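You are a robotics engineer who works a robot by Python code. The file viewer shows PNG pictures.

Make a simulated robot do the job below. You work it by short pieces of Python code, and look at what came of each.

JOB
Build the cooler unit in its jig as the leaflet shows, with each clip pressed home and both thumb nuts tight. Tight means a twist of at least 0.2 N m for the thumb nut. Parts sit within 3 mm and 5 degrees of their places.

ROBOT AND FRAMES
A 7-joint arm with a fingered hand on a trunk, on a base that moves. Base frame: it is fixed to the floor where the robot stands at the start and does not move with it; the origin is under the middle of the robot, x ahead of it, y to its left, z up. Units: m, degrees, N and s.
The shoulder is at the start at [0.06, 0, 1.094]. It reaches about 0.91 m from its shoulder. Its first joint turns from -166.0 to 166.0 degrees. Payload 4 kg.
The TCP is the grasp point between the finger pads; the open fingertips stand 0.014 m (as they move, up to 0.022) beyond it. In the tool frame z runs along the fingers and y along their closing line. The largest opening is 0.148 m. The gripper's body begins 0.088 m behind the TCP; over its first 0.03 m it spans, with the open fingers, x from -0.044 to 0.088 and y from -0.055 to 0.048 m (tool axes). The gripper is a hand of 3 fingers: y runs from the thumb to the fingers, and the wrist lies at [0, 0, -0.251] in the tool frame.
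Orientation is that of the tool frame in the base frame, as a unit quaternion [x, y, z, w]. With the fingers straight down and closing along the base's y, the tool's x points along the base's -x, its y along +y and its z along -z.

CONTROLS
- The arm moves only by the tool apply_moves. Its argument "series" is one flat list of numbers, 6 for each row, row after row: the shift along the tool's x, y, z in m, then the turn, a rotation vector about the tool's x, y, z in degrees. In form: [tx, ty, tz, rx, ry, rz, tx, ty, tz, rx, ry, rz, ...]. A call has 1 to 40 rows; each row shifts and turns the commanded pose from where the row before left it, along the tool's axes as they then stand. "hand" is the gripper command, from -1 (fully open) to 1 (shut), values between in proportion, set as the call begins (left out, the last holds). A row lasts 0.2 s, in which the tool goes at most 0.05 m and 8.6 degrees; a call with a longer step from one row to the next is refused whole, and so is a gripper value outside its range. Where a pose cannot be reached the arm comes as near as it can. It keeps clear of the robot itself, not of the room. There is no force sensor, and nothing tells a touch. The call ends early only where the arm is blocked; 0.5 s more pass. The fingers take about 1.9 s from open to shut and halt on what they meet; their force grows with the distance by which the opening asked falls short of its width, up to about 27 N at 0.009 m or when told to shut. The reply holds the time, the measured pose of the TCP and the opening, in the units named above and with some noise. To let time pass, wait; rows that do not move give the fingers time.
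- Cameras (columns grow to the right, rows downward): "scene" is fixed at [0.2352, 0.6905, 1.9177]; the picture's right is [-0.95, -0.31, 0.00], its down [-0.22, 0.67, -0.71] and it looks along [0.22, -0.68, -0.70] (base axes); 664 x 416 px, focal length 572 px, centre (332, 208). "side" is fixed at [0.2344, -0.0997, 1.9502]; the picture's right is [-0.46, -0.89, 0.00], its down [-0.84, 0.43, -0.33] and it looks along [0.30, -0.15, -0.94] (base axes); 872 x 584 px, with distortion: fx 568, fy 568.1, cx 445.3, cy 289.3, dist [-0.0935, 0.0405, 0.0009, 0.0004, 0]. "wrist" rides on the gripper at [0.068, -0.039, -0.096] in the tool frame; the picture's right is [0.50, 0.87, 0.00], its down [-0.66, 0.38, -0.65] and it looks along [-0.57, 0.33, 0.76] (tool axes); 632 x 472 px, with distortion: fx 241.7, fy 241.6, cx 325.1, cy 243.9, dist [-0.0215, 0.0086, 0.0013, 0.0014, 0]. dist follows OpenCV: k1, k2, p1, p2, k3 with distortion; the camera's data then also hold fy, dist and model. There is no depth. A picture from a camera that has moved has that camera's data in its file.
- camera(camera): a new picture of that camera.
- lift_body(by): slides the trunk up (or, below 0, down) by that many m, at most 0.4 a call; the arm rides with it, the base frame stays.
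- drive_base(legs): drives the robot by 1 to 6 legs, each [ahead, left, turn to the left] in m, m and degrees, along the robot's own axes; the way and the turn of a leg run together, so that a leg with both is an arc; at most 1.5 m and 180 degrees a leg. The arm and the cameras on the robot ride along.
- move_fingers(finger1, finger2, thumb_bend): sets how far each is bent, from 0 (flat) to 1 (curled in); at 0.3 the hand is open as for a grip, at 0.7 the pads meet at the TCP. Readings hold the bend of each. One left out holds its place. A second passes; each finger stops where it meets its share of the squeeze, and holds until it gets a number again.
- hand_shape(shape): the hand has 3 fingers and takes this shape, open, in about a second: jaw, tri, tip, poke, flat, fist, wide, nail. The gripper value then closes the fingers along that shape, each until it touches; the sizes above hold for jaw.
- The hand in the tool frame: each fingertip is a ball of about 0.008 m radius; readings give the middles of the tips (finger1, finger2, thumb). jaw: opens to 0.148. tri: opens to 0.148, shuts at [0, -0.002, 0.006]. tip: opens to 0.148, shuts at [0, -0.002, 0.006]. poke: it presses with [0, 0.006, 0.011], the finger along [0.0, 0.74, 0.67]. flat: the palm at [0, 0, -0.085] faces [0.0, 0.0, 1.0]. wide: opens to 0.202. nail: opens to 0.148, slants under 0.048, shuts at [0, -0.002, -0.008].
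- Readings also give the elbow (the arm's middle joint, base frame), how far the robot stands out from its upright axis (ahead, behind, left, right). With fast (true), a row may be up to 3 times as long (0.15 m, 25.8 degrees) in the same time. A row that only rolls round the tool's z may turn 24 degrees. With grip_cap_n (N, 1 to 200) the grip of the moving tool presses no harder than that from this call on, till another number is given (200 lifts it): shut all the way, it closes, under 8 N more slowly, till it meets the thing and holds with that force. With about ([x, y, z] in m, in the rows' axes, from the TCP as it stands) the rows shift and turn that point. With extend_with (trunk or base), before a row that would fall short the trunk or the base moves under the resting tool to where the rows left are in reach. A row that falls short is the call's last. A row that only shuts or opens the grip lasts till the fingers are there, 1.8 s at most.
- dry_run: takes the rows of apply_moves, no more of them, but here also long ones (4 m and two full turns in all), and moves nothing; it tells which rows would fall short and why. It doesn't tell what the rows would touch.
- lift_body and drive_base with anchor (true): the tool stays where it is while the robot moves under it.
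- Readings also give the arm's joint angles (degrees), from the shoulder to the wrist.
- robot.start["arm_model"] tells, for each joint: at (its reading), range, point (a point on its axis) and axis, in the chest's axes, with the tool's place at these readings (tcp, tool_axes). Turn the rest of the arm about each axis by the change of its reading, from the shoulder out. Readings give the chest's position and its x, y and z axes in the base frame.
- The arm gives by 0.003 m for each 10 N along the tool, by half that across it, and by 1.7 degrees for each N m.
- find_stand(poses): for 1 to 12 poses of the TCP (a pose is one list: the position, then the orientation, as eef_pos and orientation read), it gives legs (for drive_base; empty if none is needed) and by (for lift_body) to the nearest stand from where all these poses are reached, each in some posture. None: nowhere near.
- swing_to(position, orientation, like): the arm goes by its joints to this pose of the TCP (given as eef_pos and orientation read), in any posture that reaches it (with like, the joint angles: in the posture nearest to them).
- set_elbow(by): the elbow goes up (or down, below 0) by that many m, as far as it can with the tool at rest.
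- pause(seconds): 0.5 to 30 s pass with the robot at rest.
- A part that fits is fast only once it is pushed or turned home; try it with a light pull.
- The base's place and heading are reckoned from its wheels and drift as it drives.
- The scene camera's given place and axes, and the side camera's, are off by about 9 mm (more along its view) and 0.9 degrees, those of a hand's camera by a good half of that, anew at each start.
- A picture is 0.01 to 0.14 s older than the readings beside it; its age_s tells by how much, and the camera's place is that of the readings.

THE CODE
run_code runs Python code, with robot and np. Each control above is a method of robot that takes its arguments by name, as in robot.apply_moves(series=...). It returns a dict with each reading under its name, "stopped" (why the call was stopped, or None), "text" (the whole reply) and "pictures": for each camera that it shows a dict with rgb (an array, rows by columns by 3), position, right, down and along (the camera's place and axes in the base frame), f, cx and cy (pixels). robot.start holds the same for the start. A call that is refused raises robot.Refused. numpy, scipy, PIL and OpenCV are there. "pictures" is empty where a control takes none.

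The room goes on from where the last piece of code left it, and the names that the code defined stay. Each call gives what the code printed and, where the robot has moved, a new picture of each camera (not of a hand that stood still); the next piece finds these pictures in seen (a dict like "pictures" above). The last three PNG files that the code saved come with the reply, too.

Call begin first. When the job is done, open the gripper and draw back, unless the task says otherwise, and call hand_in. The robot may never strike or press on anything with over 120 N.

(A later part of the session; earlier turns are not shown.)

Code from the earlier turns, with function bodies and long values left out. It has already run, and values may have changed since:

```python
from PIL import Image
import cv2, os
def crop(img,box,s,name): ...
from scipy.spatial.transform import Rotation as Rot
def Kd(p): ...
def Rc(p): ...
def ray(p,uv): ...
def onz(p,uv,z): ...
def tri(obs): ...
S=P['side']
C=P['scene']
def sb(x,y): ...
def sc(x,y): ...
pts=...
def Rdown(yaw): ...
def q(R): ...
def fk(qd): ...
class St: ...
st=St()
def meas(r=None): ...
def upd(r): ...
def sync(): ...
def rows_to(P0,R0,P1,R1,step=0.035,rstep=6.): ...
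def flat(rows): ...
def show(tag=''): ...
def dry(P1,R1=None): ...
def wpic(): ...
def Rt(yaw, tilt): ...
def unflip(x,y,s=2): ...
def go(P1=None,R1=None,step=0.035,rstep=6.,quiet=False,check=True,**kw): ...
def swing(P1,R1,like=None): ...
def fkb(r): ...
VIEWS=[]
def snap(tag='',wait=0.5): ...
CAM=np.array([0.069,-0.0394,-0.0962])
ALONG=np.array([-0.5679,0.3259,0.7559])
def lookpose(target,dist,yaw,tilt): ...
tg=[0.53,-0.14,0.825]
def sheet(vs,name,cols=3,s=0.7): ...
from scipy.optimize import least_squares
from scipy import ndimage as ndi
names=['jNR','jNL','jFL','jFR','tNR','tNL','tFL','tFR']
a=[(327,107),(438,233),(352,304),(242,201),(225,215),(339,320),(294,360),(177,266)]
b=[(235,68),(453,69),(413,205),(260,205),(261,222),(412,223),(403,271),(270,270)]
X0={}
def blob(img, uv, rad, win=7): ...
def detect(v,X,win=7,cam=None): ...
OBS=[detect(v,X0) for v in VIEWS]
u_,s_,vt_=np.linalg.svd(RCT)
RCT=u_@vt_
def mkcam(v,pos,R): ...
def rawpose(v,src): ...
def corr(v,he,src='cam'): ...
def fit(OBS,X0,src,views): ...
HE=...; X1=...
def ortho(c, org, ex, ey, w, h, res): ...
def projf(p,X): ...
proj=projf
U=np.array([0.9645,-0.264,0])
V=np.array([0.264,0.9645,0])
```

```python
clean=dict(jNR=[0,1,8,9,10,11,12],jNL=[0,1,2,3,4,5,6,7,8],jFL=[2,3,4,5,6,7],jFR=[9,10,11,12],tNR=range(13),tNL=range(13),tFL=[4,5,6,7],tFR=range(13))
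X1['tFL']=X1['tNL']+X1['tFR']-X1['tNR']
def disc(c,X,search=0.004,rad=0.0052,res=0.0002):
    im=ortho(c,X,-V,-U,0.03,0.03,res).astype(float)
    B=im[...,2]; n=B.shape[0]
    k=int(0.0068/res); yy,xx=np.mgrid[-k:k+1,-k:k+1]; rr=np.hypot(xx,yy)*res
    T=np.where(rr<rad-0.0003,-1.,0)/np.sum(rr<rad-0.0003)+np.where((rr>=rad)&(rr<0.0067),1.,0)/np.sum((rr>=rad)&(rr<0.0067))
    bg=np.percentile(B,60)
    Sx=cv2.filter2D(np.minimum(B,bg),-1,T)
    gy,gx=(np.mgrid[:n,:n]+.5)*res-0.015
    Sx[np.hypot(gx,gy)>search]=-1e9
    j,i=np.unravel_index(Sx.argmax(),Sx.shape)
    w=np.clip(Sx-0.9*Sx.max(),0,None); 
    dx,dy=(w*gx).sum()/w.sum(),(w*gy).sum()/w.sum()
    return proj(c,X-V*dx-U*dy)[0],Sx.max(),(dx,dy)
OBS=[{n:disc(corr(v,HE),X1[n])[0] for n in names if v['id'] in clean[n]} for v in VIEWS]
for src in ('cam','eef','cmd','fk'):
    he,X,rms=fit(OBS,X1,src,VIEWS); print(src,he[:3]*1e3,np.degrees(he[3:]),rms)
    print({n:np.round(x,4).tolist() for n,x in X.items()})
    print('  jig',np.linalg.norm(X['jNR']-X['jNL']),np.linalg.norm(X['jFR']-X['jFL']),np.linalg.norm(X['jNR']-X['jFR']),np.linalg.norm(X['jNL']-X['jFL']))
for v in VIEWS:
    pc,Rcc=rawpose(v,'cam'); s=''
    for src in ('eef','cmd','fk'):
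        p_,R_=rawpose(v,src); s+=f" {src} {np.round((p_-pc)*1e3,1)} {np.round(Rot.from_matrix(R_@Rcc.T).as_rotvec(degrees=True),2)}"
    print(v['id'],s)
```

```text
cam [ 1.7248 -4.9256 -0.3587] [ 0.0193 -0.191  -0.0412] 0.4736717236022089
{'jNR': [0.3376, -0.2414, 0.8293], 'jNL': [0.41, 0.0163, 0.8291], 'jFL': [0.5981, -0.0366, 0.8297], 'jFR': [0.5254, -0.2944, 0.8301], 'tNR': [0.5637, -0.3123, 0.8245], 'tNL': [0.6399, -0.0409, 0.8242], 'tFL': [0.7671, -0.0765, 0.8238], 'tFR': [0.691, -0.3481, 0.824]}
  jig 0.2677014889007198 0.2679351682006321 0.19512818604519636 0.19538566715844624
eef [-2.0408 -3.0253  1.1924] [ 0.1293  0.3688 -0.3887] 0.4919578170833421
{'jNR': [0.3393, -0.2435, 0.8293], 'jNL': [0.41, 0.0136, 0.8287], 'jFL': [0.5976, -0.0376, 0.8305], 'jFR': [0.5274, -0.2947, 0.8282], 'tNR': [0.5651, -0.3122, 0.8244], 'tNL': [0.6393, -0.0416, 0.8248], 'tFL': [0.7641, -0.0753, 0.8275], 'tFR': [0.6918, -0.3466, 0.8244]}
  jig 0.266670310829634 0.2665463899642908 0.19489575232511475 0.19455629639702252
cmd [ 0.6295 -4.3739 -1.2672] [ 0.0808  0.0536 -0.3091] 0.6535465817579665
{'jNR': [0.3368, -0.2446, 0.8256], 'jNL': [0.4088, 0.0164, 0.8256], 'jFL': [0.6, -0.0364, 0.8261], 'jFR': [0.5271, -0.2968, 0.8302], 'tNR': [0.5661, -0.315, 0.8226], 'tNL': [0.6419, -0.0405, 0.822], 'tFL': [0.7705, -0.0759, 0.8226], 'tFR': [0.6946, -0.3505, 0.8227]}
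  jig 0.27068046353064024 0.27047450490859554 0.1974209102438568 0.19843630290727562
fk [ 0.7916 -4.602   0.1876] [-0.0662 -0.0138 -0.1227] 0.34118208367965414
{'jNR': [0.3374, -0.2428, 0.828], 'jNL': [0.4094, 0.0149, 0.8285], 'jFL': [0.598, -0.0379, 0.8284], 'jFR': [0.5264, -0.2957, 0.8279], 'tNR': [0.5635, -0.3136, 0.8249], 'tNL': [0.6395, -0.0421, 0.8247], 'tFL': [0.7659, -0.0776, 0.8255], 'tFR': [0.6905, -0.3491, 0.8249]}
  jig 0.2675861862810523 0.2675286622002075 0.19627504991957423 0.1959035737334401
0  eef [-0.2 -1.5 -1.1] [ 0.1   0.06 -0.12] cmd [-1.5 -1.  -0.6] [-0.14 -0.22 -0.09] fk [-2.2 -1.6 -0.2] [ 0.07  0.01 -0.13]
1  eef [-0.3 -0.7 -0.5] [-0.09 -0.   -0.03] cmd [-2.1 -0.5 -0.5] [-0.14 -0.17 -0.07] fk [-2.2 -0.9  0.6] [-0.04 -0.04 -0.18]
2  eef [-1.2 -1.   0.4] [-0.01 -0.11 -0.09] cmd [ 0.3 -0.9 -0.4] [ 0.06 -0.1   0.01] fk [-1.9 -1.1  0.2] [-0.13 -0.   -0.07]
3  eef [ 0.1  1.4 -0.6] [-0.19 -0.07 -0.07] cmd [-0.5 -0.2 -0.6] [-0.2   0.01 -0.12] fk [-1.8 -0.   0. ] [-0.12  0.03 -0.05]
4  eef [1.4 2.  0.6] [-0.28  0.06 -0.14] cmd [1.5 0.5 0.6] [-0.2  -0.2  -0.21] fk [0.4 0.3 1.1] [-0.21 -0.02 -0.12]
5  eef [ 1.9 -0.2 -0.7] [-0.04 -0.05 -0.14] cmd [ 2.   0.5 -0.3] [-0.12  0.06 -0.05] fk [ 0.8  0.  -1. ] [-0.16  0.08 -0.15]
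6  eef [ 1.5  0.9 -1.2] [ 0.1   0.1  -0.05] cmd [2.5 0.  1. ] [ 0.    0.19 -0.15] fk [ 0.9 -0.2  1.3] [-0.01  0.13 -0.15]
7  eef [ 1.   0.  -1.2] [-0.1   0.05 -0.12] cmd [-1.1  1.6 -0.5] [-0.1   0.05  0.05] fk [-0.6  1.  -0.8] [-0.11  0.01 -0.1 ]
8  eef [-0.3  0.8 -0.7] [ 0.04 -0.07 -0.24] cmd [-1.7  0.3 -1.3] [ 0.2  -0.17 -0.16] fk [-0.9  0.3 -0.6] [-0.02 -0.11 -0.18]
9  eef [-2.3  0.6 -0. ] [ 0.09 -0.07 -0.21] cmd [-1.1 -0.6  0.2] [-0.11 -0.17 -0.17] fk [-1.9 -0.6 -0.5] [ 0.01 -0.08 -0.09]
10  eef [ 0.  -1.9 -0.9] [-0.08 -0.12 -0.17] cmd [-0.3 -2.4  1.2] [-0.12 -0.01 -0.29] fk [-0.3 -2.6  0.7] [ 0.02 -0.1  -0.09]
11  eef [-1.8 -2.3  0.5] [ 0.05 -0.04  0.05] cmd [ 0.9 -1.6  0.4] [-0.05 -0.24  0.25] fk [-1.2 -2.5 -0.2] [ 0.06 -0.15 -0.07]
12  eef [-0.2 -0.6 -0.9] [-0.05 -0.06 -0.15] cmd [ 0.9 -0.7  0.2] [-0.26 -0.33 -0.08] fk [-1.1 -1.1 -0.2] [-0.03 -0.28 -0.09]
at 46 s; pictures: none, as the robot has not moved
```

```python
for v in VIEWS: print(v['r']['chest position'],v['r']['chest axes'][0],v['r']['chest axes'][2],v['r']['robot x, y, heading'])
def toolpose(v,src):
    if src=='cam':
        pc,Rcc=rawpose(v,'cam'); Rp=Rcc@RCT.T; return pc-Rp@CAM,Rp
    if src=='eef': return meas(v['r'])
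    if src=='fk': return fkb(v['r'])
    if src=='cmd': return v['Pc'],v['Rc']
D={}
for src in ('cam','fk','cmd'):
    dd=[]
    for v in VIEWS:
        p,R=toolpose(v,src);pe,Re=toolpose(v,'eef')
        dd.append(np.r_[R.T@(pe-p),Rot.from_matrix(R.T@Re).as_rotvec()])
    dd=np.array(dd);D[src]=dd.mean(0);print(src,dd.mean(0)[:3]*1e3,np.degrees(dd.mean(0)[3:]),dd.std(0)[:3]*1e3,np.degrees(dd.std(0)[3:]))
D['eef']=np.zeros(6)
WT=dict(fk=0.5,eef=0.25,cam=0.25)
def fused(v,wt=None):
    wt=wt or WT; ps=[];Rs=[];ws=[]
    for s,w in wt.items():
        if s=='cam' and 'position' not in v: continue
        p,R=toolpose(v,s); ps.append(p+R@D[s][:3]); Rs.append(R@Rot.from_rotvec(D[s][3:]).as_matrix()); ws.append(w)
    ws=np.array(ws)/sum(ws)
    u,s,vt=np.linalg.svd(np.tensordot(ws,np.array(Rs),1))
    return ws@np.array(ps),u@vt
_raw=rawpose
def rawpose(v,src):
    if isinstance(src,dict):
        Pp,Rp=fused(v,src); return Pp+Rp@CAM,Rp@RCT
    return _raw(v,src)
for wt in [dict(fk=1),dict(fk=.5,eef=.25,cam=.25),dict(fk=.7,eef=.3),dict(fk=.7,cam=.3),dict(fk=.34,eef=.33,cam=.33),dict(fk=.6,eef=.2,cam=.2),dict(fk=.5,eef=.2,cam=.2,cmd=.1)]:
    he,X,rms=fit(OBS,X1,wt,VIEWS); print(wt,he[:3]*1e3,np.degrees(he[3:]),rms, [round(x[2],4) for x in X.values()])
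```

```text
[-0.0011, -0.0004, 1.1438] [1.0, 0.0, 0.0] [0.0, 0.0, 1.0] [-0.0005, -0.0017, -0.0]
[-0.001, -0.0004, 1.1438] [1.0, 0.0, -0.0001] [0.0001, 0.0, 1.0] [-0.0005, -0.0017, -0.0]
[-0.001, -0.0004, 1.1438] [1.0, 0.0, -0.0001] [0.0001, 0.0, 1.0] [-0.0005, -0.0017, -0.0]
[-0.001, -0.0004, 1.1438] [1.0, 0.0, -0.0001] [0.0001, 0.0, 1.0] [-0.0005, -0.0017, -0.0]
[-0.001, -0.0004, 1.1438] [1.0, 0.0, -0.0001] [0.0001, 0.0, 1.0] [-0.0005, -0.0017, -0.0]
[-0.001, -0.0004, 1.1438] [1.0, 0.0, -0.0001] [0.0001, 0.0, 1.0] [-0.0005, -0.0017, -0.0]
[-0.001, -0.0004, 1.1438] [1.0, 0.0, -0.0001] [0.0001, 0.0, 1.0] [-0.0005, -0.0017, -0.0]
[-0.001, -0.0003, 1.1438] [1.0, 0.0, -0.0001] [0.0001, 0.0001, 1.0] [-0.0005, -0.0017, -0.0]
[-0.0011, -0.0004, 1.1438] [1.0, 0.0, 0.0] [0.0, 0.0, 1.0] [-0.0005, -0.0017, -0.0]
[-0.001, -0.0004, 1.1438] [1.0, 0.0, -0.0001] [0.0001, 0.0, 1.0] [-0.0005, -0.0017, -0.0]
[-0.001, -0.0004, 1.1438] [1.0, 0.0, -0.0001] [0.0001, 0.0, 1.0] [-0.0005, -0.0017, -0.0]
[-0.001, -0.0004, 1.1438] [1.0, 0.0, -0.0001] [0.0001, 0.0, 1.0] [-0.0005, -0.0017, -0.0]
[-0.001, -0.0004, 1.1438] [1.0, 0.0, -0.0001] [0.0001, 0.0, 1.0] [-0.0005, -0.0017, -0.0]
cam [ 0.6278 -0.2254  0.6586] [-0.0253 -0.0609  0.1228] [1.0597 0.9613 0.6552] [0.0668 0.0875 0.0733]
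fk [-0.1207  0.9453  0.4972] [ 0.0022  0.0384 -0.0048] [0.8963 0.6988 0.9169] [0.0787 0.086  0.0733]
cmd [0.0553 0.579  0.5888] [-0.0023  0.0621  0.0191] [1.3203 0.9629 0.728 ] [0.1386 0.1474 0.0879]
{'fk': 1} [ 0.0673 -4.7872 -0.5638] [-0.1006 -0.03   -0.1304] 0.3411820562416308 [np.float64(0.828), np.float64(0.8285), np.float64(0.8284), np.float64(0.8279), np.float64(0.8249), np.float64(0.8247), np.float64(0.8255), np.float64(0.8249)]
{'fk': 0.5, 'eef': 0.25, 'cam': 0.25} [-0.2078 -4.0683  0.0703] [ 0.002   0.0615 -0.2004] 0.25919545573649094 [np.float64(0.8288), np.float64(0.8288), np.float64(0.8292), np.float64(0.8286), np.float64(0.8247), np.float64(0.8247), np.float64(0.8258), np.float64(0.8246)]
{'fk': 0.7, 'eef': 0.3} [-0.6368 -4.2176  0.0959] [-0.0296  0.0999 -0.2168] 0.2770105410182783 [np.float64(0.8285), np.float64(0.8287), np.float64(0.829), np.float64(0.828), np.float64(0.8247), np.float64(0.8248), np.float64(0.8262), np.float64(0.8248)]
{'fk': 0.7, 'cam': 0.3} [ 0.4801 -4.4572 -0.4347] [-0.0463 -0.0555 -0.1226] 0.2887675386785761 [np.float64(0.8285), np.float64(0.8287), np.float64(0.8288), np.float64(0.8286), np.float64(0.8248), np.float64(0.8247), np.float64(0.8252), np.float64(0.8247)]
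{'fk': 0.34, 'eef': 0.33, 'cam': 0.33} [-0.307  -3.8768  0.25  ] [ 0.0327  0.0931 -0.2258] 0.2784787828884586 [np.float64(0.829), np.float64(0.8288), np.float64(0.8295), np.float64(0.8288), np.float64(0.8246), np.float64(0.8247), np.float64(0.8258), np.float64(0.8245)]
{'fk': 0.6, 'eef': 0.2, 'cam': 0.2} [-0.1466 -4.1943 -0.0497] [-0.0172  0.0421 -0.1848] 0.2591352533101836 [np.float64(0.8286), np.float64(0.8287), np.float64(0.8291), np.float64(0.8285), np.float64(0.8248), np.float64(0.8247), np.float64(0.8258), np.float64(0.8247)]
{'fk': 0.5, 'eef': 0.2, 'cam': 0.2, 'cmd': 0.1} [-0.1318 -4.2157 -0.1272] [-0.0136  0.049  -0.2033] 0.23318774382073115 [np.float64(0.8284), np.float64(0.8284), np.float64(0.8288), np.float64(0.8286), np.float64(0.8246), np.float64(0.8245), np.float64(0.8254), np.float64(0.8246)]
at 46 s; pictures: none, as the robot has not moved
```

```python
WT=dict(fk=.55,eef=.22,cam=.23)
HE,XB,rms=fit(OBS,X1,WT,VIEWS);print(HE,rms)
ctr=np.mean([XB[n] for n in names[:4]],0)
vv=(XB['jNL']-XB['jNR'])+(XB['jFL']-XB['jFR'])+(XB['tNL']-XB['tNR']); uu=(XB['jFL']-XB['jNL'])+(XB['jFR']-XB['jNR'])
print(ctr,np.degrees(np.arctan2(-vv[0],vv[1])),np.degrees(np.arctan2(uu[1],uu[0])))
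G=St(); G.yaw=-15.6; G.t=np.array([ctr[0],ctr[1],0.82])
def Rz(a): return Rot.from_euler('z',a,degrees=True).as_matrix()
def t2b(X): return np.array(X,float)@Rz(G.yaw).T+G.t
def b2t(X): return (np.array(X,float)-G.t)@Rz(G.yaw)
SCREW={n:b2t(x) for n,x in XB.items()}
for n in names: print(n,SCREW[n]*1e3)
# camera in the tool frame, calibrated
CAMT=CAM+RCT@HE[:3]; RCAMT=RCT@Rot.from_rotvec(HE[3:]).as_matrix(); print(CAMT)
def tool_t(v):
    p,R=fused(v); g=v.get('G',(G.yaw,G.t)); Rg=Rz(g[0]); return (p-g[1])@Rg,Rg.T@R
def wc(v):
    if isinstance(v,int): v=VIEWS[v]
    p,R=tool_t(v); return mkcam(v,p+R@CAMT,R@RCAMT)
for v in VIEWS: v['G']=(G.yaw,G.t.copy())
def tc(v):
    if isinstance(v,int): v=VIEWS[v]
    return mkcam(v,CAMT,RCAMT)
def zoom(c,box,s,name=None,grid=20,pts=None,segs=None):
    x0,y0,x1,y1=box
    im=cv2.resize(c['rgb'][y0:y1,x0:x1],None,fx=s,fy=s,interpolation=cv2.INTER_CUBIC)
    f=lambda u:(int(round(((u[0]-x0+.5)*s-.5)*16)),int(round(((u[1]-y0+.5)*s-.5)*16)))
    if segs is not None:
        for a,b in segs:
            uv=proj(c,np.linspace(a,b,6))
            if np.abs(uv).max()>5000: continue
            for i in range(5): cv2.line(im,f(uv[i]),f(uv[i+1]),(255,0,255),1,cv2.LINE_AA,4)
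    if pts is not None:
        for u in proj(c,np.array(pts)):
            if np.abs(u).max()<5000: cv2.circle(im,f(u),40,(255,0,0),1,cv2.LINE_AA,4)
    if grid:
        for x in range(-(-x0//grid)*grid,x1,grid):
            X=int((x-x0+.5)*s);cv2.line(im,(X,0),(X,8),(255,255,0),1);cv2.putText(im,str(x),(X-12,20),0,0.4,(255,255,0),1)
        for y in range(-(-y0//grid)*grid,y1,grid):
            Y=int((y-y0+.5)*s);cv2.line(im,(0,Y),(8,Y),(255,255,0),1);cv2.putText(im,str(y),(10,Y+4),0,0.4,(255,255,0),1)
    if name: Image.fromarray(im).save(name)
    return im
c0=wc(0)
for uv in [(100,21),(300,25),(500,26)]: print('edge',onz(c0,uv,0))
zoom(c0,(270,270,520,460),4,'a.png')
zoom(wc(8),(250,310,520,472),4,'b.png')
```

```text
[-0.0002 -0.0041  0.     -0.0001  0.0009 -0.0033] 0.25813013128739287
[ 0.468  -0.1401  0.8288] -15.553125625606349 -15.565148917779029
jNR [ -97.6496 -133.6563    8.7131]
jNL [-97.8034 133.5374   8.7688]
jFL [ 97.5448 133.6841   9.1561]
jFR [  97.9083 -133.5652    8.5705]
tNR [ 138.7968 -140.5981    4.738 ]
tNL [138.6466 140.7779   4.7456]
tFL [269.5766 140.9607   5.7561]
tFR [ 270.5423 -140.5052    4.6517]
[ 0.0716 -0.0411 -0.0935]
edge [-0.1398 -0.2811  0.    ]
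edge [-0.1385 -0.052   0.    ]
edge [-0.1402  0.1789  0.    ]
at 46 s; pictures: a.png, b.png
```

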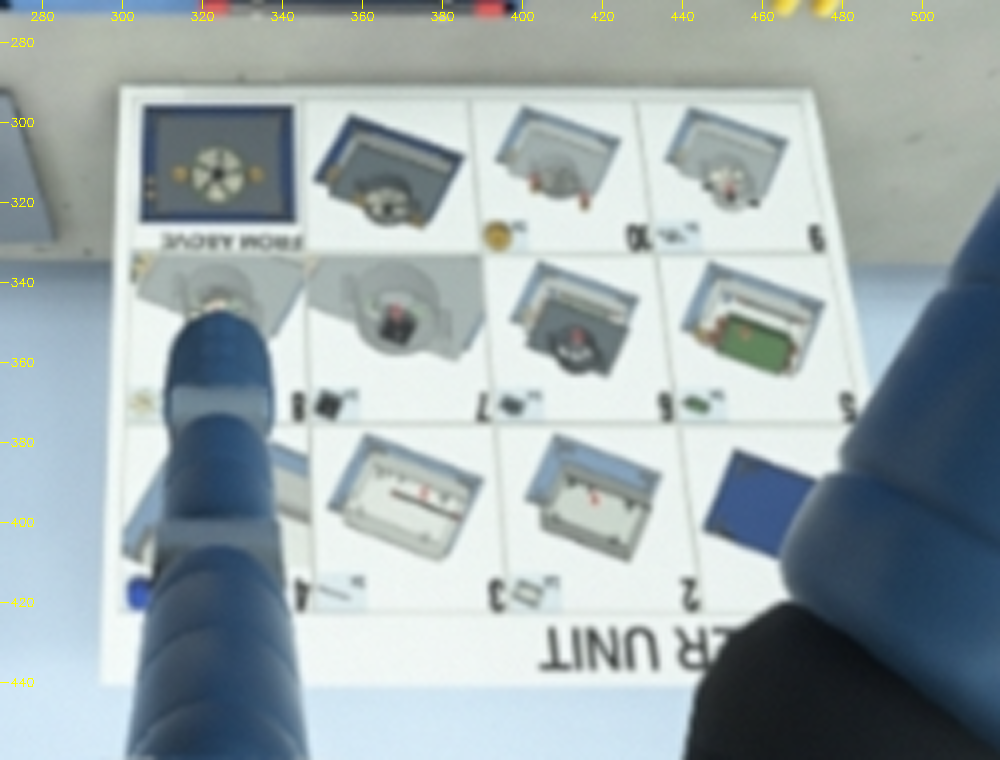

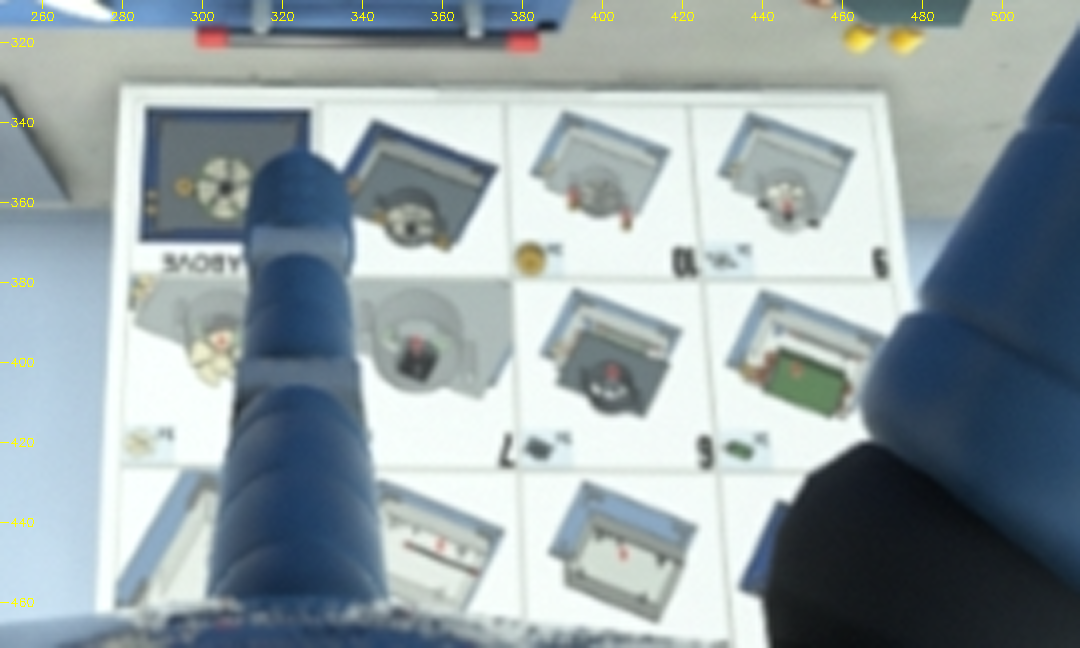

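```python
G.yaw=-15.56
SCREW={n:b2t(x) for n,x in XB.items()}
SCREW['tFL']=SCREW['tNL']+SCREW['tFR']-SCREW['tNR']
for v in VIEWS: v['G']=(G.yaw,G.t.copy())
def pnp(c,Xs,uvs,prior=(0.009,0.9)):
    R=Rc(c);p=np.array(c['position'])
    mk=lambda x: mkcam(c,p+x[:3],Rot.from_rotvec(x[3:]).as_matrix()@R)
    f=lambda x: np.r_[(proj(mk(x),np.array(Xs))-np.array(uvs)).ravel()/0.3,x[:3]/prior[0],np.degrees(x[3:])/prior[1]]
    s=least_squares(f,np.zeros(6),x_scale=1e-3,loss='soft_l1'); return mk(s.x),s
def tocam_t(p): return mkcam(p,b2t(p['position']),Rz(G.yaw).T@Rc(p))
U=np.array([1.,0,0]);V=np.array([0,1.,0])
key=dict(jNR='jigNR',jNL='jigNL',jFL='jigFL',jFR='jigFR',tNR='trayNR',tNL='trayNL',tFL='trayFL',tFR='trayFR')
St_,s=pnp(tocam_t(S),[SCREW[n] for n in names],[sb(*pts[key[n]][0]) for n in names]);print(s.x,s.fun)
Ct_,s=pnp(tocam_t(C),[SCREW[n] for n in names],[sc(*pts[key[n]][1]) for n in names]);print(s.x,s.fun)
for k,(a,b) in pts.items():
    X,e=tri([(St_,sb(*a)),(Ct_,sc(*b))]);print(k,np.round(X*1e3,1),e)
LF={}
for n,o in dict(TL=[(St_,(178,121.5)),(Ct_,sc(37,340))],TR=[(St_,(397.5,81)),(Ct_,sc(456,43)),(wc(0),(294.5,441))],
   BL=[(St_,sb(35,445)),(Ct_,sc(275,655)),(wc(0),(472.5,291.5)),(wc(8),(471,332.5))],BR=[(St_,sb(594,338)),(Ct_,sc(627,331)),(wc(0),(299.5,291)),(wc(8),(280,330.5))]).items():
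    LF[n],e=tri(o);print(n,LF[n],e)
for uv in [(121,498),(710,377),(611,99),(118,188)]: print('table',onz(St_,uv,0.))
print('robot',b2t([0,0,0]))
```

```text
[-0.0016  0.0036  0.0029 -0.001   0.0021 -0.0011] [ 0.2058  0.143  -0.3109  0.5074  0.3444 -0.9064 -1.0986  0.3585  0.2873 -0.5996  0.0721  0.4444  0.4583 -0.0008 -0.2731 -0.1819 -0.1797  0.4033
  0.3223 -0.0623  0.1349 -0.0709]
[ 0.0013 -0.0071  0.0004 -0.0194 -0.003  -0.0094] [-2.1489  0.803   0.6344 -0.1109 -0.2777 -0.0925  1.981  -2.9003  0.1598 -0.174  -0.3591 -0.1912 -0.0042  0.3926 -0.0325  0.5651  0.1396 -0.7886
  0.0453 -1.2357 -0.1895 -0.5978]
jigFL [ 97.  133.9   9.7] [array([-0., -0.]), array([0., 0.])]
jigFR [ 100.  -134.9    2.7] [array([-0.1, -0.1]), array([0.1, 0. ])]
jigNR [ -98.6 -133.5   10.6] [array([0.2, 0.3]), array([-0.3, -0.1])]
jigNL [-97.3 133.5   8.1] [array([-0., -0.]), array([0., 0.])]
trayFL [270.2 140.9   5.5] [array([-0., -0.]), array([0., 0.])]
trayFR [ 270.2 -140.7    5.3] [array([-0. , -0.1]), array([0.1, 0. ])]
trayNR [ 138.5 -140.4    4.9] [array([-0. , -0.1]), array([0.1, 0. ])]
trayNL [138.8 140.6   4.6] [array([0.1, 0.1]), array([-0.1, -0.1])]
nut1 [ 268.4 -294.6   17.9] [array([-0.1, -0.2]), array([0.2, 0.1])]
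nut2 [ 207.6 -235.9   17.2] [array([-0. , -0.1]), array([0., 0.])]
blue [169.9 114.1  31. ] [array([0., 0.]), array([-0., -0.])]
shaft [179.8  36.9  38.4] [array([0.2, 0.3]), array([-0.3, -0.1])]
caseA [ 263.9 -340.5   48. ] [array([0.3, 0.6]), array([-0.4, -0.2])]
caseB [ 263.6 -507.    53.8] [array([0. , 0.1]), array([-0.1, -0. ])]
caseC [  34.9 -508.1   56. ] [array([-0.3, -0.4]), array([0.3, 0.1])]
caseD [  32.2 -333.9   61.5] [array([0.4, 0.7]), array([-0.6, -0.2])]
stud1 [ 414.6 -187.    72.7] [array([0.3, 0.6]), array([-0.4, -0.3])]
stud2 [ 422.5 -325.3   74.4] [array([0.2, 0.5]), array([-0.3, -0.2])]
grill [ 379.5 -466.2   16.1] [array([-0., -0.]), array([0., 0.])]
leafBL [340.8 338.5   5. ] [array([-0. , -0.1]), array([0.1, 0. ])]
leafBR [338.4 -78.1   9.1] [array([0.2, 0.5]), array([-0.4, -0.2])]
TL [0.4891 0.3395 0.262 ] [array([0.3, 0.5]), array([-0.4, -0.3])]
TR [ 0.4897 -0.0781  0.265 ] [array([-0.1,  0.1]), array([ 0. , -0.3]), array([ 0.1, -0.3])]
BL [0.3391 0.3392 0.0063] [array([-0.5,  0.4]), array([0.2, 0.3]), array([-0.3,  0.5]), array([-0.3, -0.1])]
BR [ 0.3397 -0.0791  0.0062] [array([0.6, 0.5]), array([-0.4,  0.2]), array([0.1, 0.2]), array([-0. ,  0.2])]
table [-0.1387  0.5983  0.    ]
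table [-0.1408 -0.5946  0.    ]
table [ 0.5572 -0.5992  0.    ]
table [0.5532 0.5957 0.    ]
robot [-0.4884  0.0094 -0.82  ]
at 46 s; pictures: none, as the robot has not moved
```

```python
def snap(tag='',wait=0.5):
    if wait: upd(robot.pause(seconds=wait))
    w=wpic(); v=dict(w); v['r']={k:x for k,x in st.r.items() if k not in('pictures','text')}; v['Pc']=st.P.copy(); v['Rc']=st.R.copy(); v['tag']=tag; v['id']=len(VIEWS); v['G']=(G.yaw,G.t.copy())
    VIEWS.append(v); return v
def sync():
    st.P,st.R=fused({'r':st.r})
def cmd_t(): return b2t(st.P),Rz(G.yaw).T@st.R
def now_t(): return tool_t({'r':st.r})
def yawof(R): return np.degrees(np.arctan2(-R[0,1],R[1,1]))
def show(tag=''):
    p,R=now_t();pc,Rcm=cmd_t()
    print(tag,'t',st.r['t'],'pos',np.round(p*1e3,1),'err',np.round((p-pc)*1e3,1),'rot',np.round(Rot.from_matrix(R@Rcm.T).as_rotvec(degrees=True),2),'w',st.r['grip_width'],'q',st.r['joint angles'],'chest',st.r['chest position'][2])
def got(P=None,R=None,**kw):
    return go(None if P is None else t2b(P),None if R is None else Rz(G.yaw)@R,**kw)
def swingt(P,R,like=None): return swing(t2b(P),Rz(G.yaw)@R,like)
def base_t():
    x,y,h=st.r['robot x, y, heading']; p=b2t([x,y,0]); return p[0],p[1],h-G.yaw
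def drive(x,y,h=0.):
    x0,y0,h0=base_t(); legs=[]
    if abs(h-h0)>1.0: legs.append([0.,0.,float(h-h0)])
    else: h=h0
    d=Rz(h).T@np.array([x-x0,y-y0,0]); legs.append([float(d[0]),float(d[1]),0.])
    r=upd(robot.drive_base(legs=legs)); sync(); print('drive',legs,'->',np.round(base_t(),4),r['stopped']); show(); return r
def vis(c,n):
    # screw n not hidden by its bracket / heater
    d=c['position']-SCREW[n]; d=d/d[2]
    if n[0]=='j':
        sx,sy=-np.sign(SCREW[n][0]),-np.sign(SCREW[n][1])
        return min(d[0]*sx,d[1]*sy)<0.15
    return True
def reloc(views,use=None,search=0.012,apply=True,verbose=True):
    use=use or names
    def camG(v,x):
        vv=dict(v); vv['G']=(G.yaw+x[2],G.t+np.array([x[0],x[1],x[3]])); return wc(vv)
    x=np.zeros(4)
    for it,sr in enumerate((search,0.003)):
        obs=[]
        for v in views:
            c=camG(v,x)
            for n in use:
                uv=proj(c,SCREW[n])[0]
                if not(12<uv[0]<620 and 12<uv[1]<460) or not vis(c,n): continue
                u,sc_,d=disc(c,SCREW[n],search=sr)
                if sc_>45: obs.append((v,n,u,sc_,d))
        f=lambda x: np.r_[np.concatenate([proj(camG(v,x),SCREW[n])[0]-u for v,n,u,_,_ in obs]),x[3]/0.003]
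        s=least_squares(f,x,loss='cauchy',f_scale=0.7 if it else 2,x_scale=[1e-3,1e-3,.1,1e-3]); x=s.x
    if verbose: print('reloc',np.round(x[[0,1,3]]*1e3,2),round(x[2],3),[(v['id'],n,int(sc_),np.round(e,1).tolist()) for (v,n,u,sc_,d),e in zip(obs,s.fun[:-1].reshape(-1,2))])
    if apply:
        G.yaw+=x[2];G.t=G.t+np.array([x[0],x[1],x[3]])
        for v in views: v['G']=(G.yaw,G.t.copy())
    return x
got([-0.03,0,0.27],Rt(-30,-15))
drive(-0.40,0.08,0)
got([0.0,0.0,0.2],Rt(-30,-20)); a=snap()
got([0.0,0.06,0.18],Rt(-70,-20)); b=snap()
reloc([a,b],use=['jNR','jNL','jFL','jFR','tNR','tNL','tFR'])
print(base_t())
```

```text
t 48.2 pos [-30.1   0.7 269.3] err [-0.1  0.7 -0.7] rot [-0.21  0.04 -0.14] w 0.1984 q [19.2, 22.0, 0.8, 94.3, -1.2, 78.7, -62.3] chest 1.1438
drive [[0.0, 0.0, -15.56], [0.08845090292203367, 0.07235073633345536, 0.0]] -> [-0.3999  0.0849  0.66  ] None
 t 50.6 pos [ 42.9 -44.5 269.8] err [0. 0. 0.] rot [0. 0. 0.] w 0.1984 q [19.3, 22.1, 0.8, 94.1, -1.0, 78.7, -62.6] chest 1.1446
 t 51.8 pos [ -1.8  -2.1 198.5] err [-1.8 -2.1 -1.5] rot [-0.05  0.1   0.17] w 0.1984 q [15.4, 23.0, 4.3, 108.2, -5.8, 68.7, -67.9] chest 1.144
 t 54.2 pos [ -0.7  59.2 180. ] err [-0.7 -0.8 -0. ] rot [-0.01 -0.12 -0.03] w 0.1984 q [12.7, 22.0, 1.3, 113.8, 10.3, 62.1, -37.3] chest 1.144
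reloc [ 0.14 -0.44  0.02] -0.092 [(13, 'tNR', 89, [-0.0, -0.1]), (13, 'tNL', 82, [0.1, -0.1]), (13, 'tFR', 79, [0.0, -0.0]), (14, 'tNR', 77, [0.1, 0.1]), (14, 'tNL', 83, [-0.0, 0.1])]
(np.float64(-0.40068855336218007), np.float64(0.08446725415633667), np.float64(0.751899647619938))
at 55 s; pictures: scene, wrist, side
```

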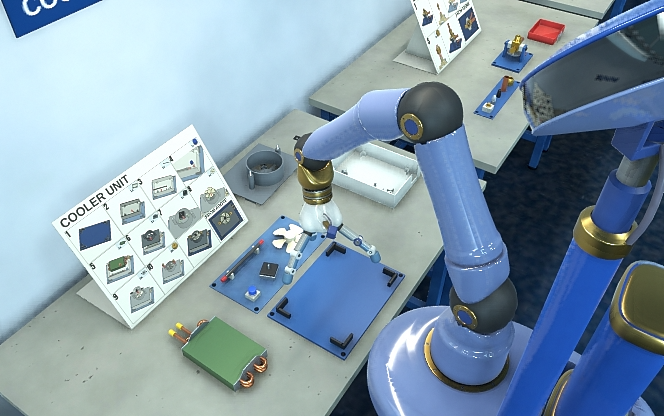

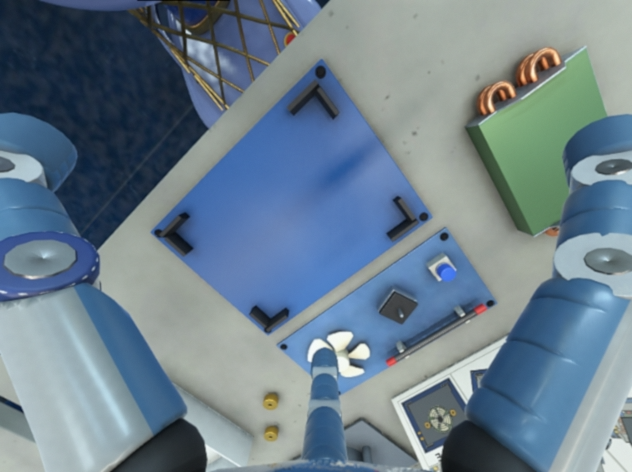

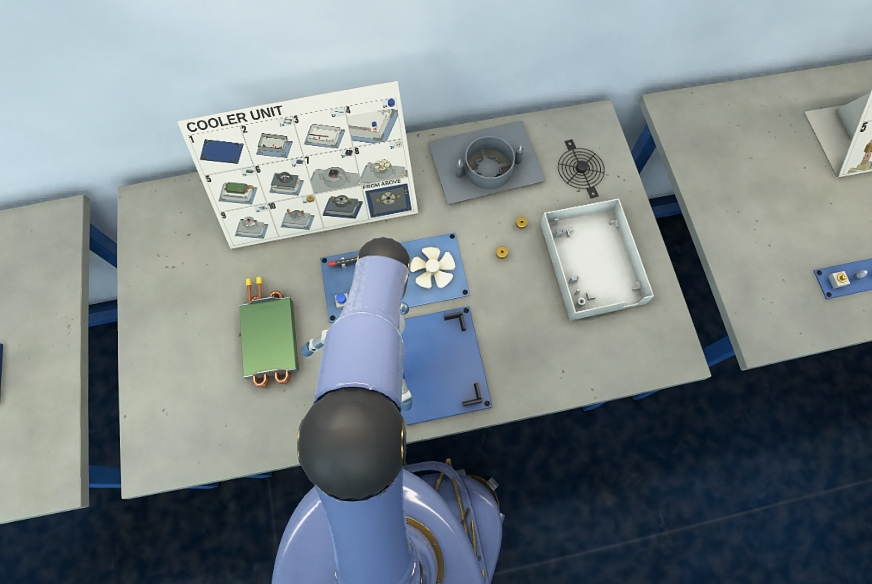

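```python
print(st.r['fingertips'])
LO=np.array([0.3395,0.3393,0.006]); LX=np.array([0,-1.,0]); LY=np.array([0.150,0,0.259]);LY/=np.linalg.norm(LY); LN=np.cross(LX,LY); print(LN)
def leafpose(a,b,tilt,clear=0.03,up=15):
    R=Rt(-30,tilt); tgt=LO+a*LX+b*LY
    d=R@RCAMT@np.array([0,-np.sin(np.radians(up)),np.cos(np.radians(up))])
    tips=np.array(st.r['fingertips'])
    for dist in np.arange(0.1,0.4,0.002):
        Pp=tgt-dist*d-R@CAMT; T=Pp+tips@R.T
        if ((T-LO)@LN).min()-0.008>clear and T[:,2].min()>0.07 and (Pp+R@CAMT)[2]>0.10: return Pp,R,dist
LV={}
first=True
for row,tilt in ((2,45),(1,45),(0,28)):
    cols=range(4) if row%2==0 else range(3,-1,-1)
    for col in cols:
        a_,b_=0.059+0.1*col,0.05+0.084*row
        Pp,Rp,dist=leafpose(a_,b_,tilt)
        if first: got(Pp+0.08*LN,Rp,quiet=True); first=False
        got(Pp,Rp,quiet=True); v=snap(); LV[(row,col)]=v; print(row,col,round(dist,3),np.round(Pp,3),st.r['chest position'][2])
got(cmd_t()[0]+0.08*LN+[0,0,0.05])
def panel(row,col,res=0.00016):
    return ortho(wc(LV[(row,col)]),LO+(0.059+0.1*col)*LX+(0.05+0.084*row)*LY,LX,-LY,0.108,0.092,res)
for row,n in ((2,'a'),(1,'b'),(0,'c')):
    Image.fromarray(np.vstack([np.hstack([panel(row,0),panel(row,1)]),np.hstack([panel(row,2),panel(row,3)])])).save(n+'.png')
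```

```text
[[0.0935, 0.0538, -0.0097], [-0.0928, 0.0527, -0.0098], [0.0, -0.1088, -0.0143]]
[-0.8654  0.      0.5012]
2 0 0.172 [0.411 0.28  0.243] 1.144
2 1 0.172 [0.411 0.18  0.243] 1.144
2 2 0.172 [0.411 0.08  0.243] 1.144
2 3 0.172 [ 0.411 -0.02   0.243] 1.144
1 3 0.172 [ 0.369 -0.02   0.17 ] 1.144
1 2 0.172 [0.369 0.08  0.17 ] 1.144
1 1 0.172 [0.369 0.18  0.17 ] 1.144
1 0 0.172 [0.369 0.28  0.17 ] 1.144
0 0 0.212 [0.31 0.28 0.13] 1.144
0 1 0.212 [0.31 0.18 0.13] 1.144
0 2 0.212 [0.31 0.08 0.13] 1.144
0 3 0.212 [ 0.31 -0.02  0.13] 1.1437
 t 77.2 pos [239.7 -19.8 221.1] err [-1.1 -0.2  0.7] rot [ 0.01 -0.05 -0.11] w 0.1984 q [24.5, 28.7, 14.9, 98.2, -2.8, 26.4, -70.3] chest 1.1437
at 77 s; pictures: scene, wrist, side, a.png, b.png, c.png
```

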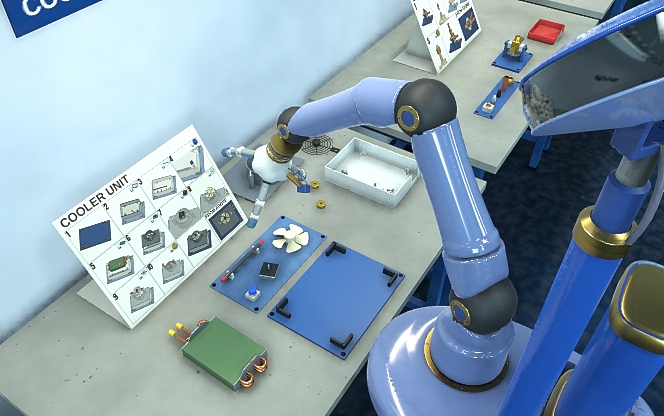

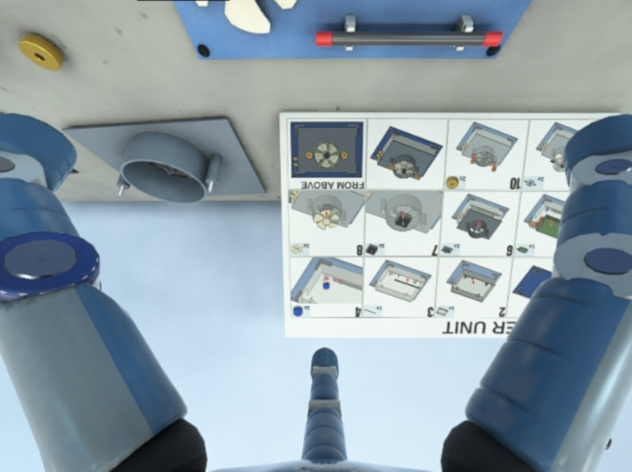

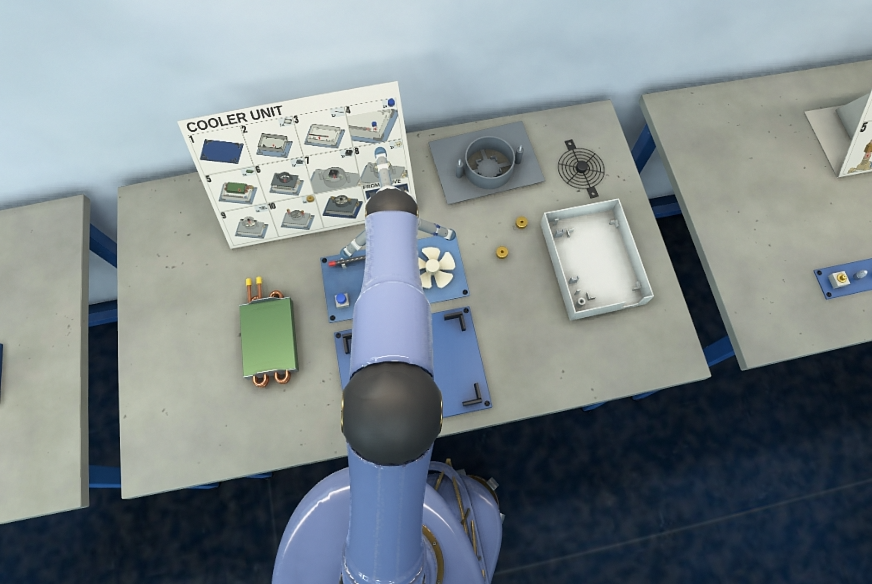

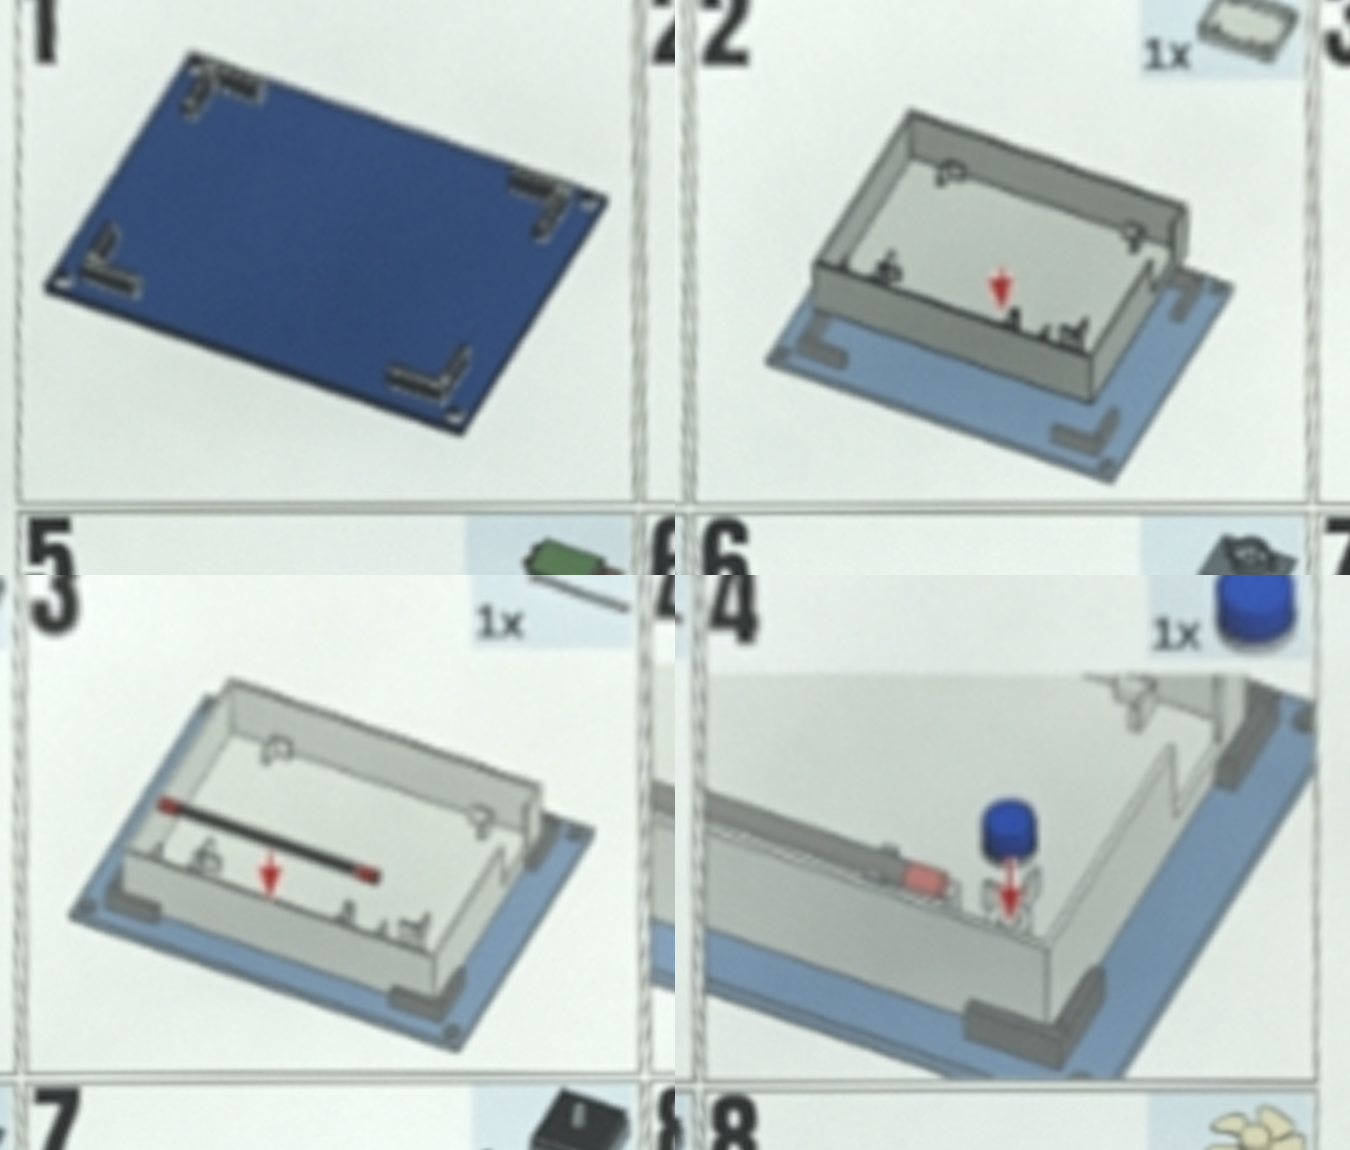

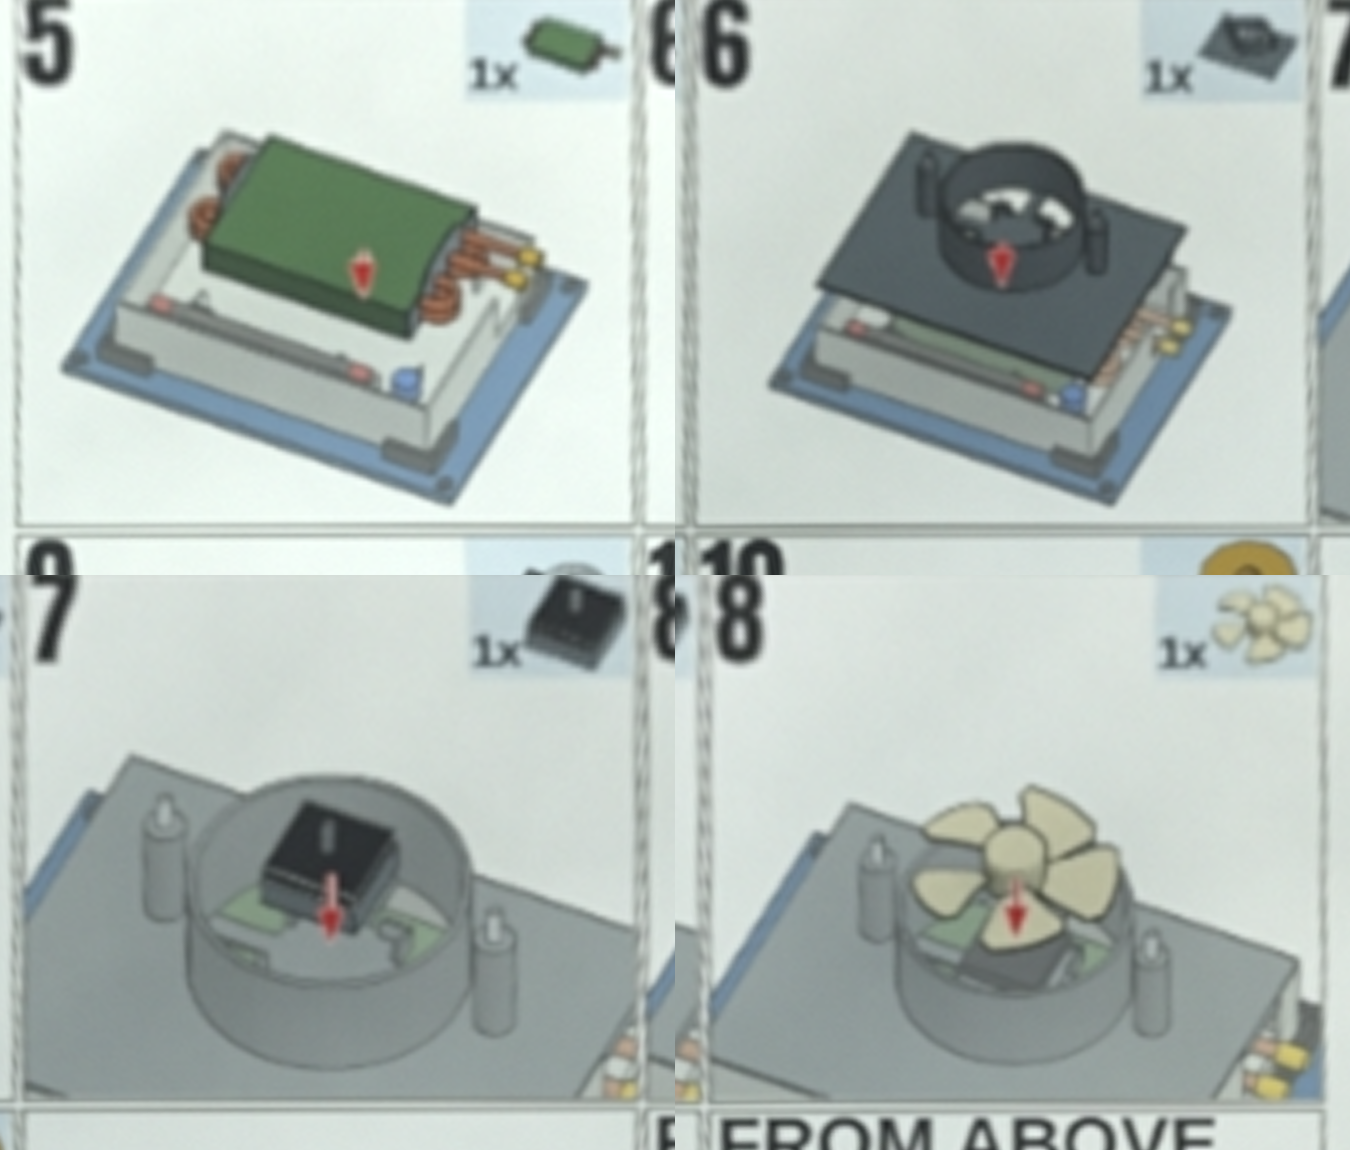

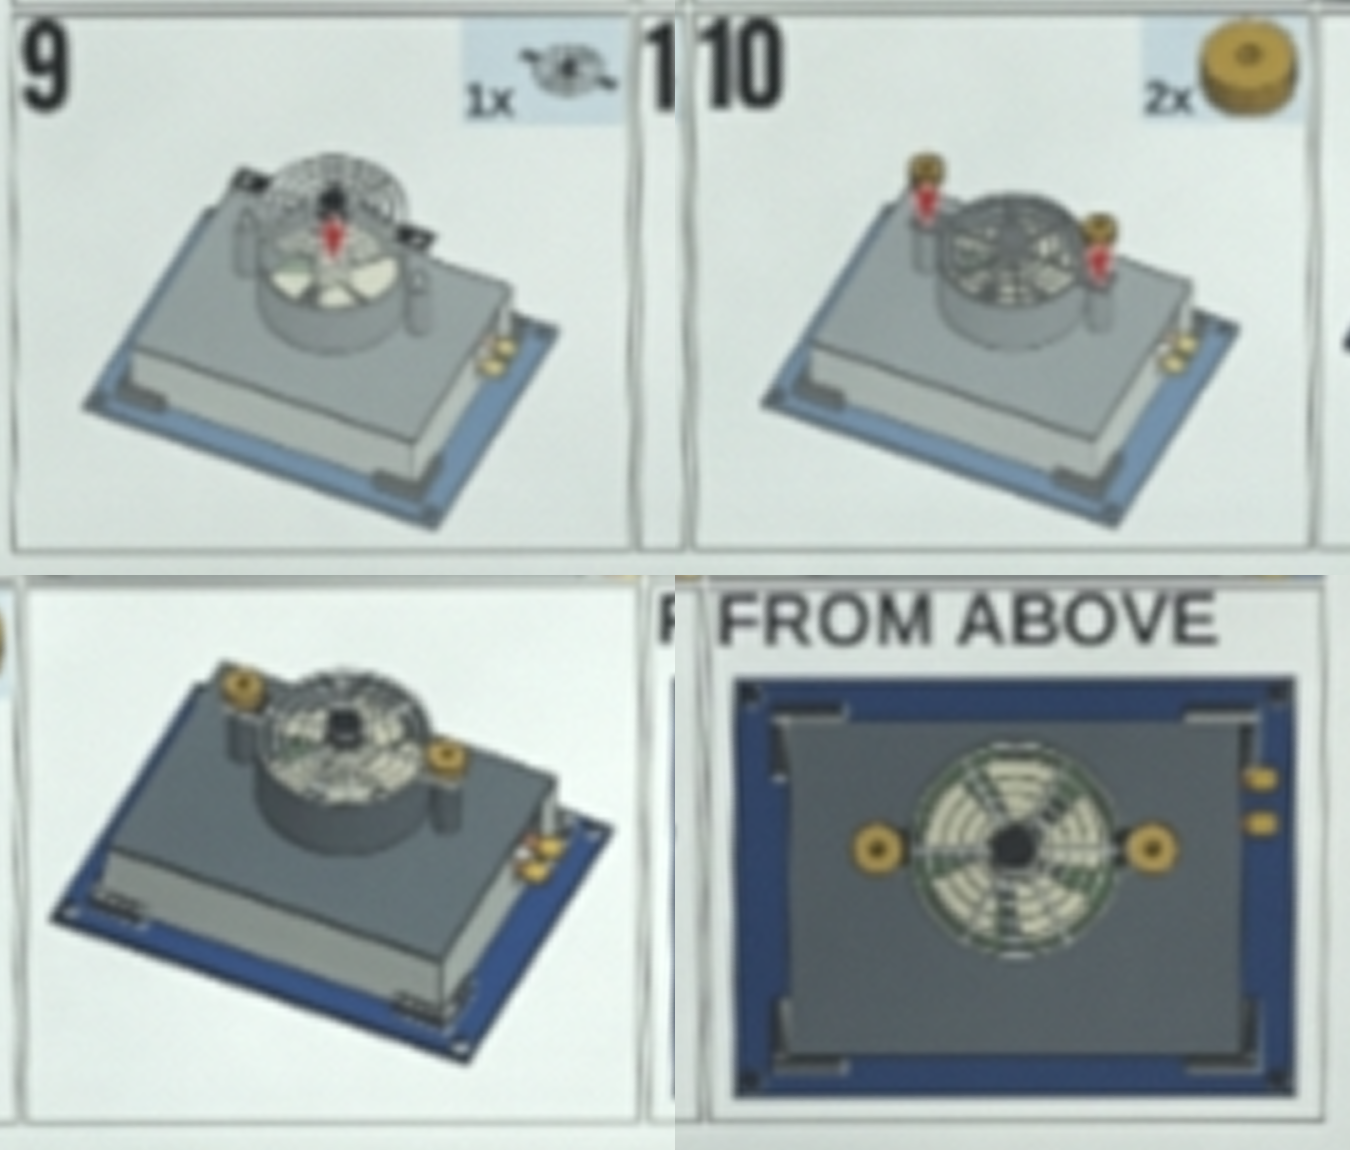

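```python
def viewpose(tgt,yaw,tilt,dist=None,up=15,zmin=0.07):
    R=Rt(yaw,tilt); tgt=np.array(tgt,float)
    d=R@RCAMT@np.array([0,-np.sin(np.radians(up)),np.cos(np.radians(up))])
    tips=np.array(st.r['fingertips'])
    for ds in np.arange(dist or 0.08,0.5,0.002):
        Pp=tgt-ds*d-R@CAMT; T=Pp+tips@R.T
        if T[:,2].min()-0.008>zmin and (Pp+R@CAMT)[2]>zmin+0.03 and ((T-LO)@LN)[np.abs(T[:,1]-0.13)<0.25].min(initial=1)>0.03: return Pp,R
def look(tgt,yaw,tilt,dist=None,up=15,zmin=0.07,tag='',hop=0.0):
    Pp,Rp=viewpose(tgt,yaw,tilt,dist,up,zmin)
    if hop:
        p0=cmd_t()[0]; z=max(p0[2],Pp[2])+hop
        got([p0[0],p0[1],z],quiet=True); got([Pp[0],Pp[1],z],Rp,quiet=True)
    got(Pp,Rp,quiet=True); v=snap(tag); print('view',v['id'],tag,'tcp',np.round(Pp,3),'q',st.r['joint angles'],'chest',st.r['chest position'][2]); return v
got([0.15,0.0,0.2],Rt(-30,0))
i0=len(VIEWS)
look([0.20,-0.07,0.02],-30,0,zmin=0.06,tag='fan')
look([0.20,0.03,0.02],-30,0,zmin=0.06,tag='motor')
look([0.19,0.11,0.02],-30,0,zmin=0.06,tag='plug')
look([0.19,0.10,0.02],-30,35,zmin=0.04,tag='plug side',hop=0.03)
look([0.19,0.03,0.02],-30,35,zmin=0.04,tag='motor side')
look([0.20,-0.07,0.02],-30,35,zmin=0.04,tag='fan side')
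look([0.20,-0.07,0.02],-120,0,zmin=0.06,tag='fan',hop=0.04)
look([0.21,0.03,0.02],-120,0,zmin=0.06,tag='motor')
look([0.21,0.11,0.02],-120,0,zmin=0.075,tag='plug')
got(cmd_t()[0]+[0,0,0.08])
sheet(VIEWS[i0:],'a.png',3,0.8)
```

```text
t 78.9 pos [149.4   0.9 200. ] err [-0.6  0.9 -0. ] rot [ 0.    0.23 -0.04] w 0.1984 q [18.2, 31.4, 11.2, 91.5, -6.9, 58.0, -64.4] chest 1.1437
view 27 fan tcp [ 0.218 -0.07   0.06 ] q [20.9, 56.9, 9.0, 70.8, -9.5, 53.1, -69.7] chest 1.1437
view 28 motor tcp [0.218 0.03  0.06 ] q [11.3, 53.6, 8.8, 77.6, -9.4, 49.6, -59.3] chest 1.1437
view 29 plug tcp [0.208 0.11  0.06 ] q [3.3, 51.9, 8.8, 81.3, -9.3, 47.7, -51.0] chest 1.1437
view 30 plug side tcp [0.166 0.1   0.071] q [-11.3, 36.6, -10.8, 125.8, -12.4, -17.3, -42.0] chest 1.1437
view 31 motor side tcp [0.166 0.03  0.071] q [4.9, 36.5, -4.8, 125.4, -24.0, -18.0, -42.3] chest 1.144
view 32 fan side tcp [ 0.176 -0.07   0.071] q [28.6, 39.7, 6.4, 117.7, -44.8, -13.5, -37.8] chest 1.144
view 33 fan tcp [ 0.2   -0.088  0.06 ] q [23.4, 54.5, 8.5, 75.8, -9.2, 50.3, 17.6] chest 1.144
view 34 motor tcp [0.21  0.012 0.06 ] q [12.8, 52.8, 7.7, 79.6, -8.5, 48.1, 27.7] chest 1.144
view 35 plug tcp [0.21  0.099 0.074] q [3.6, 50.5, 7.3, 80.9, -7.8, 49.1, 36.3] chest 1.144
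 t 101.0 pos [208.7  98.2 153.7] err [-1.3 -0.9 -0.4] rot [-0.15 -0.06  0.34] w 0.1984 q [3.8, 43.0, 7.8, 79.5, -6.5, 57.9, 35.5] chest 1.144
at 101 s; pictures: scene, wrist, side, a.png
```

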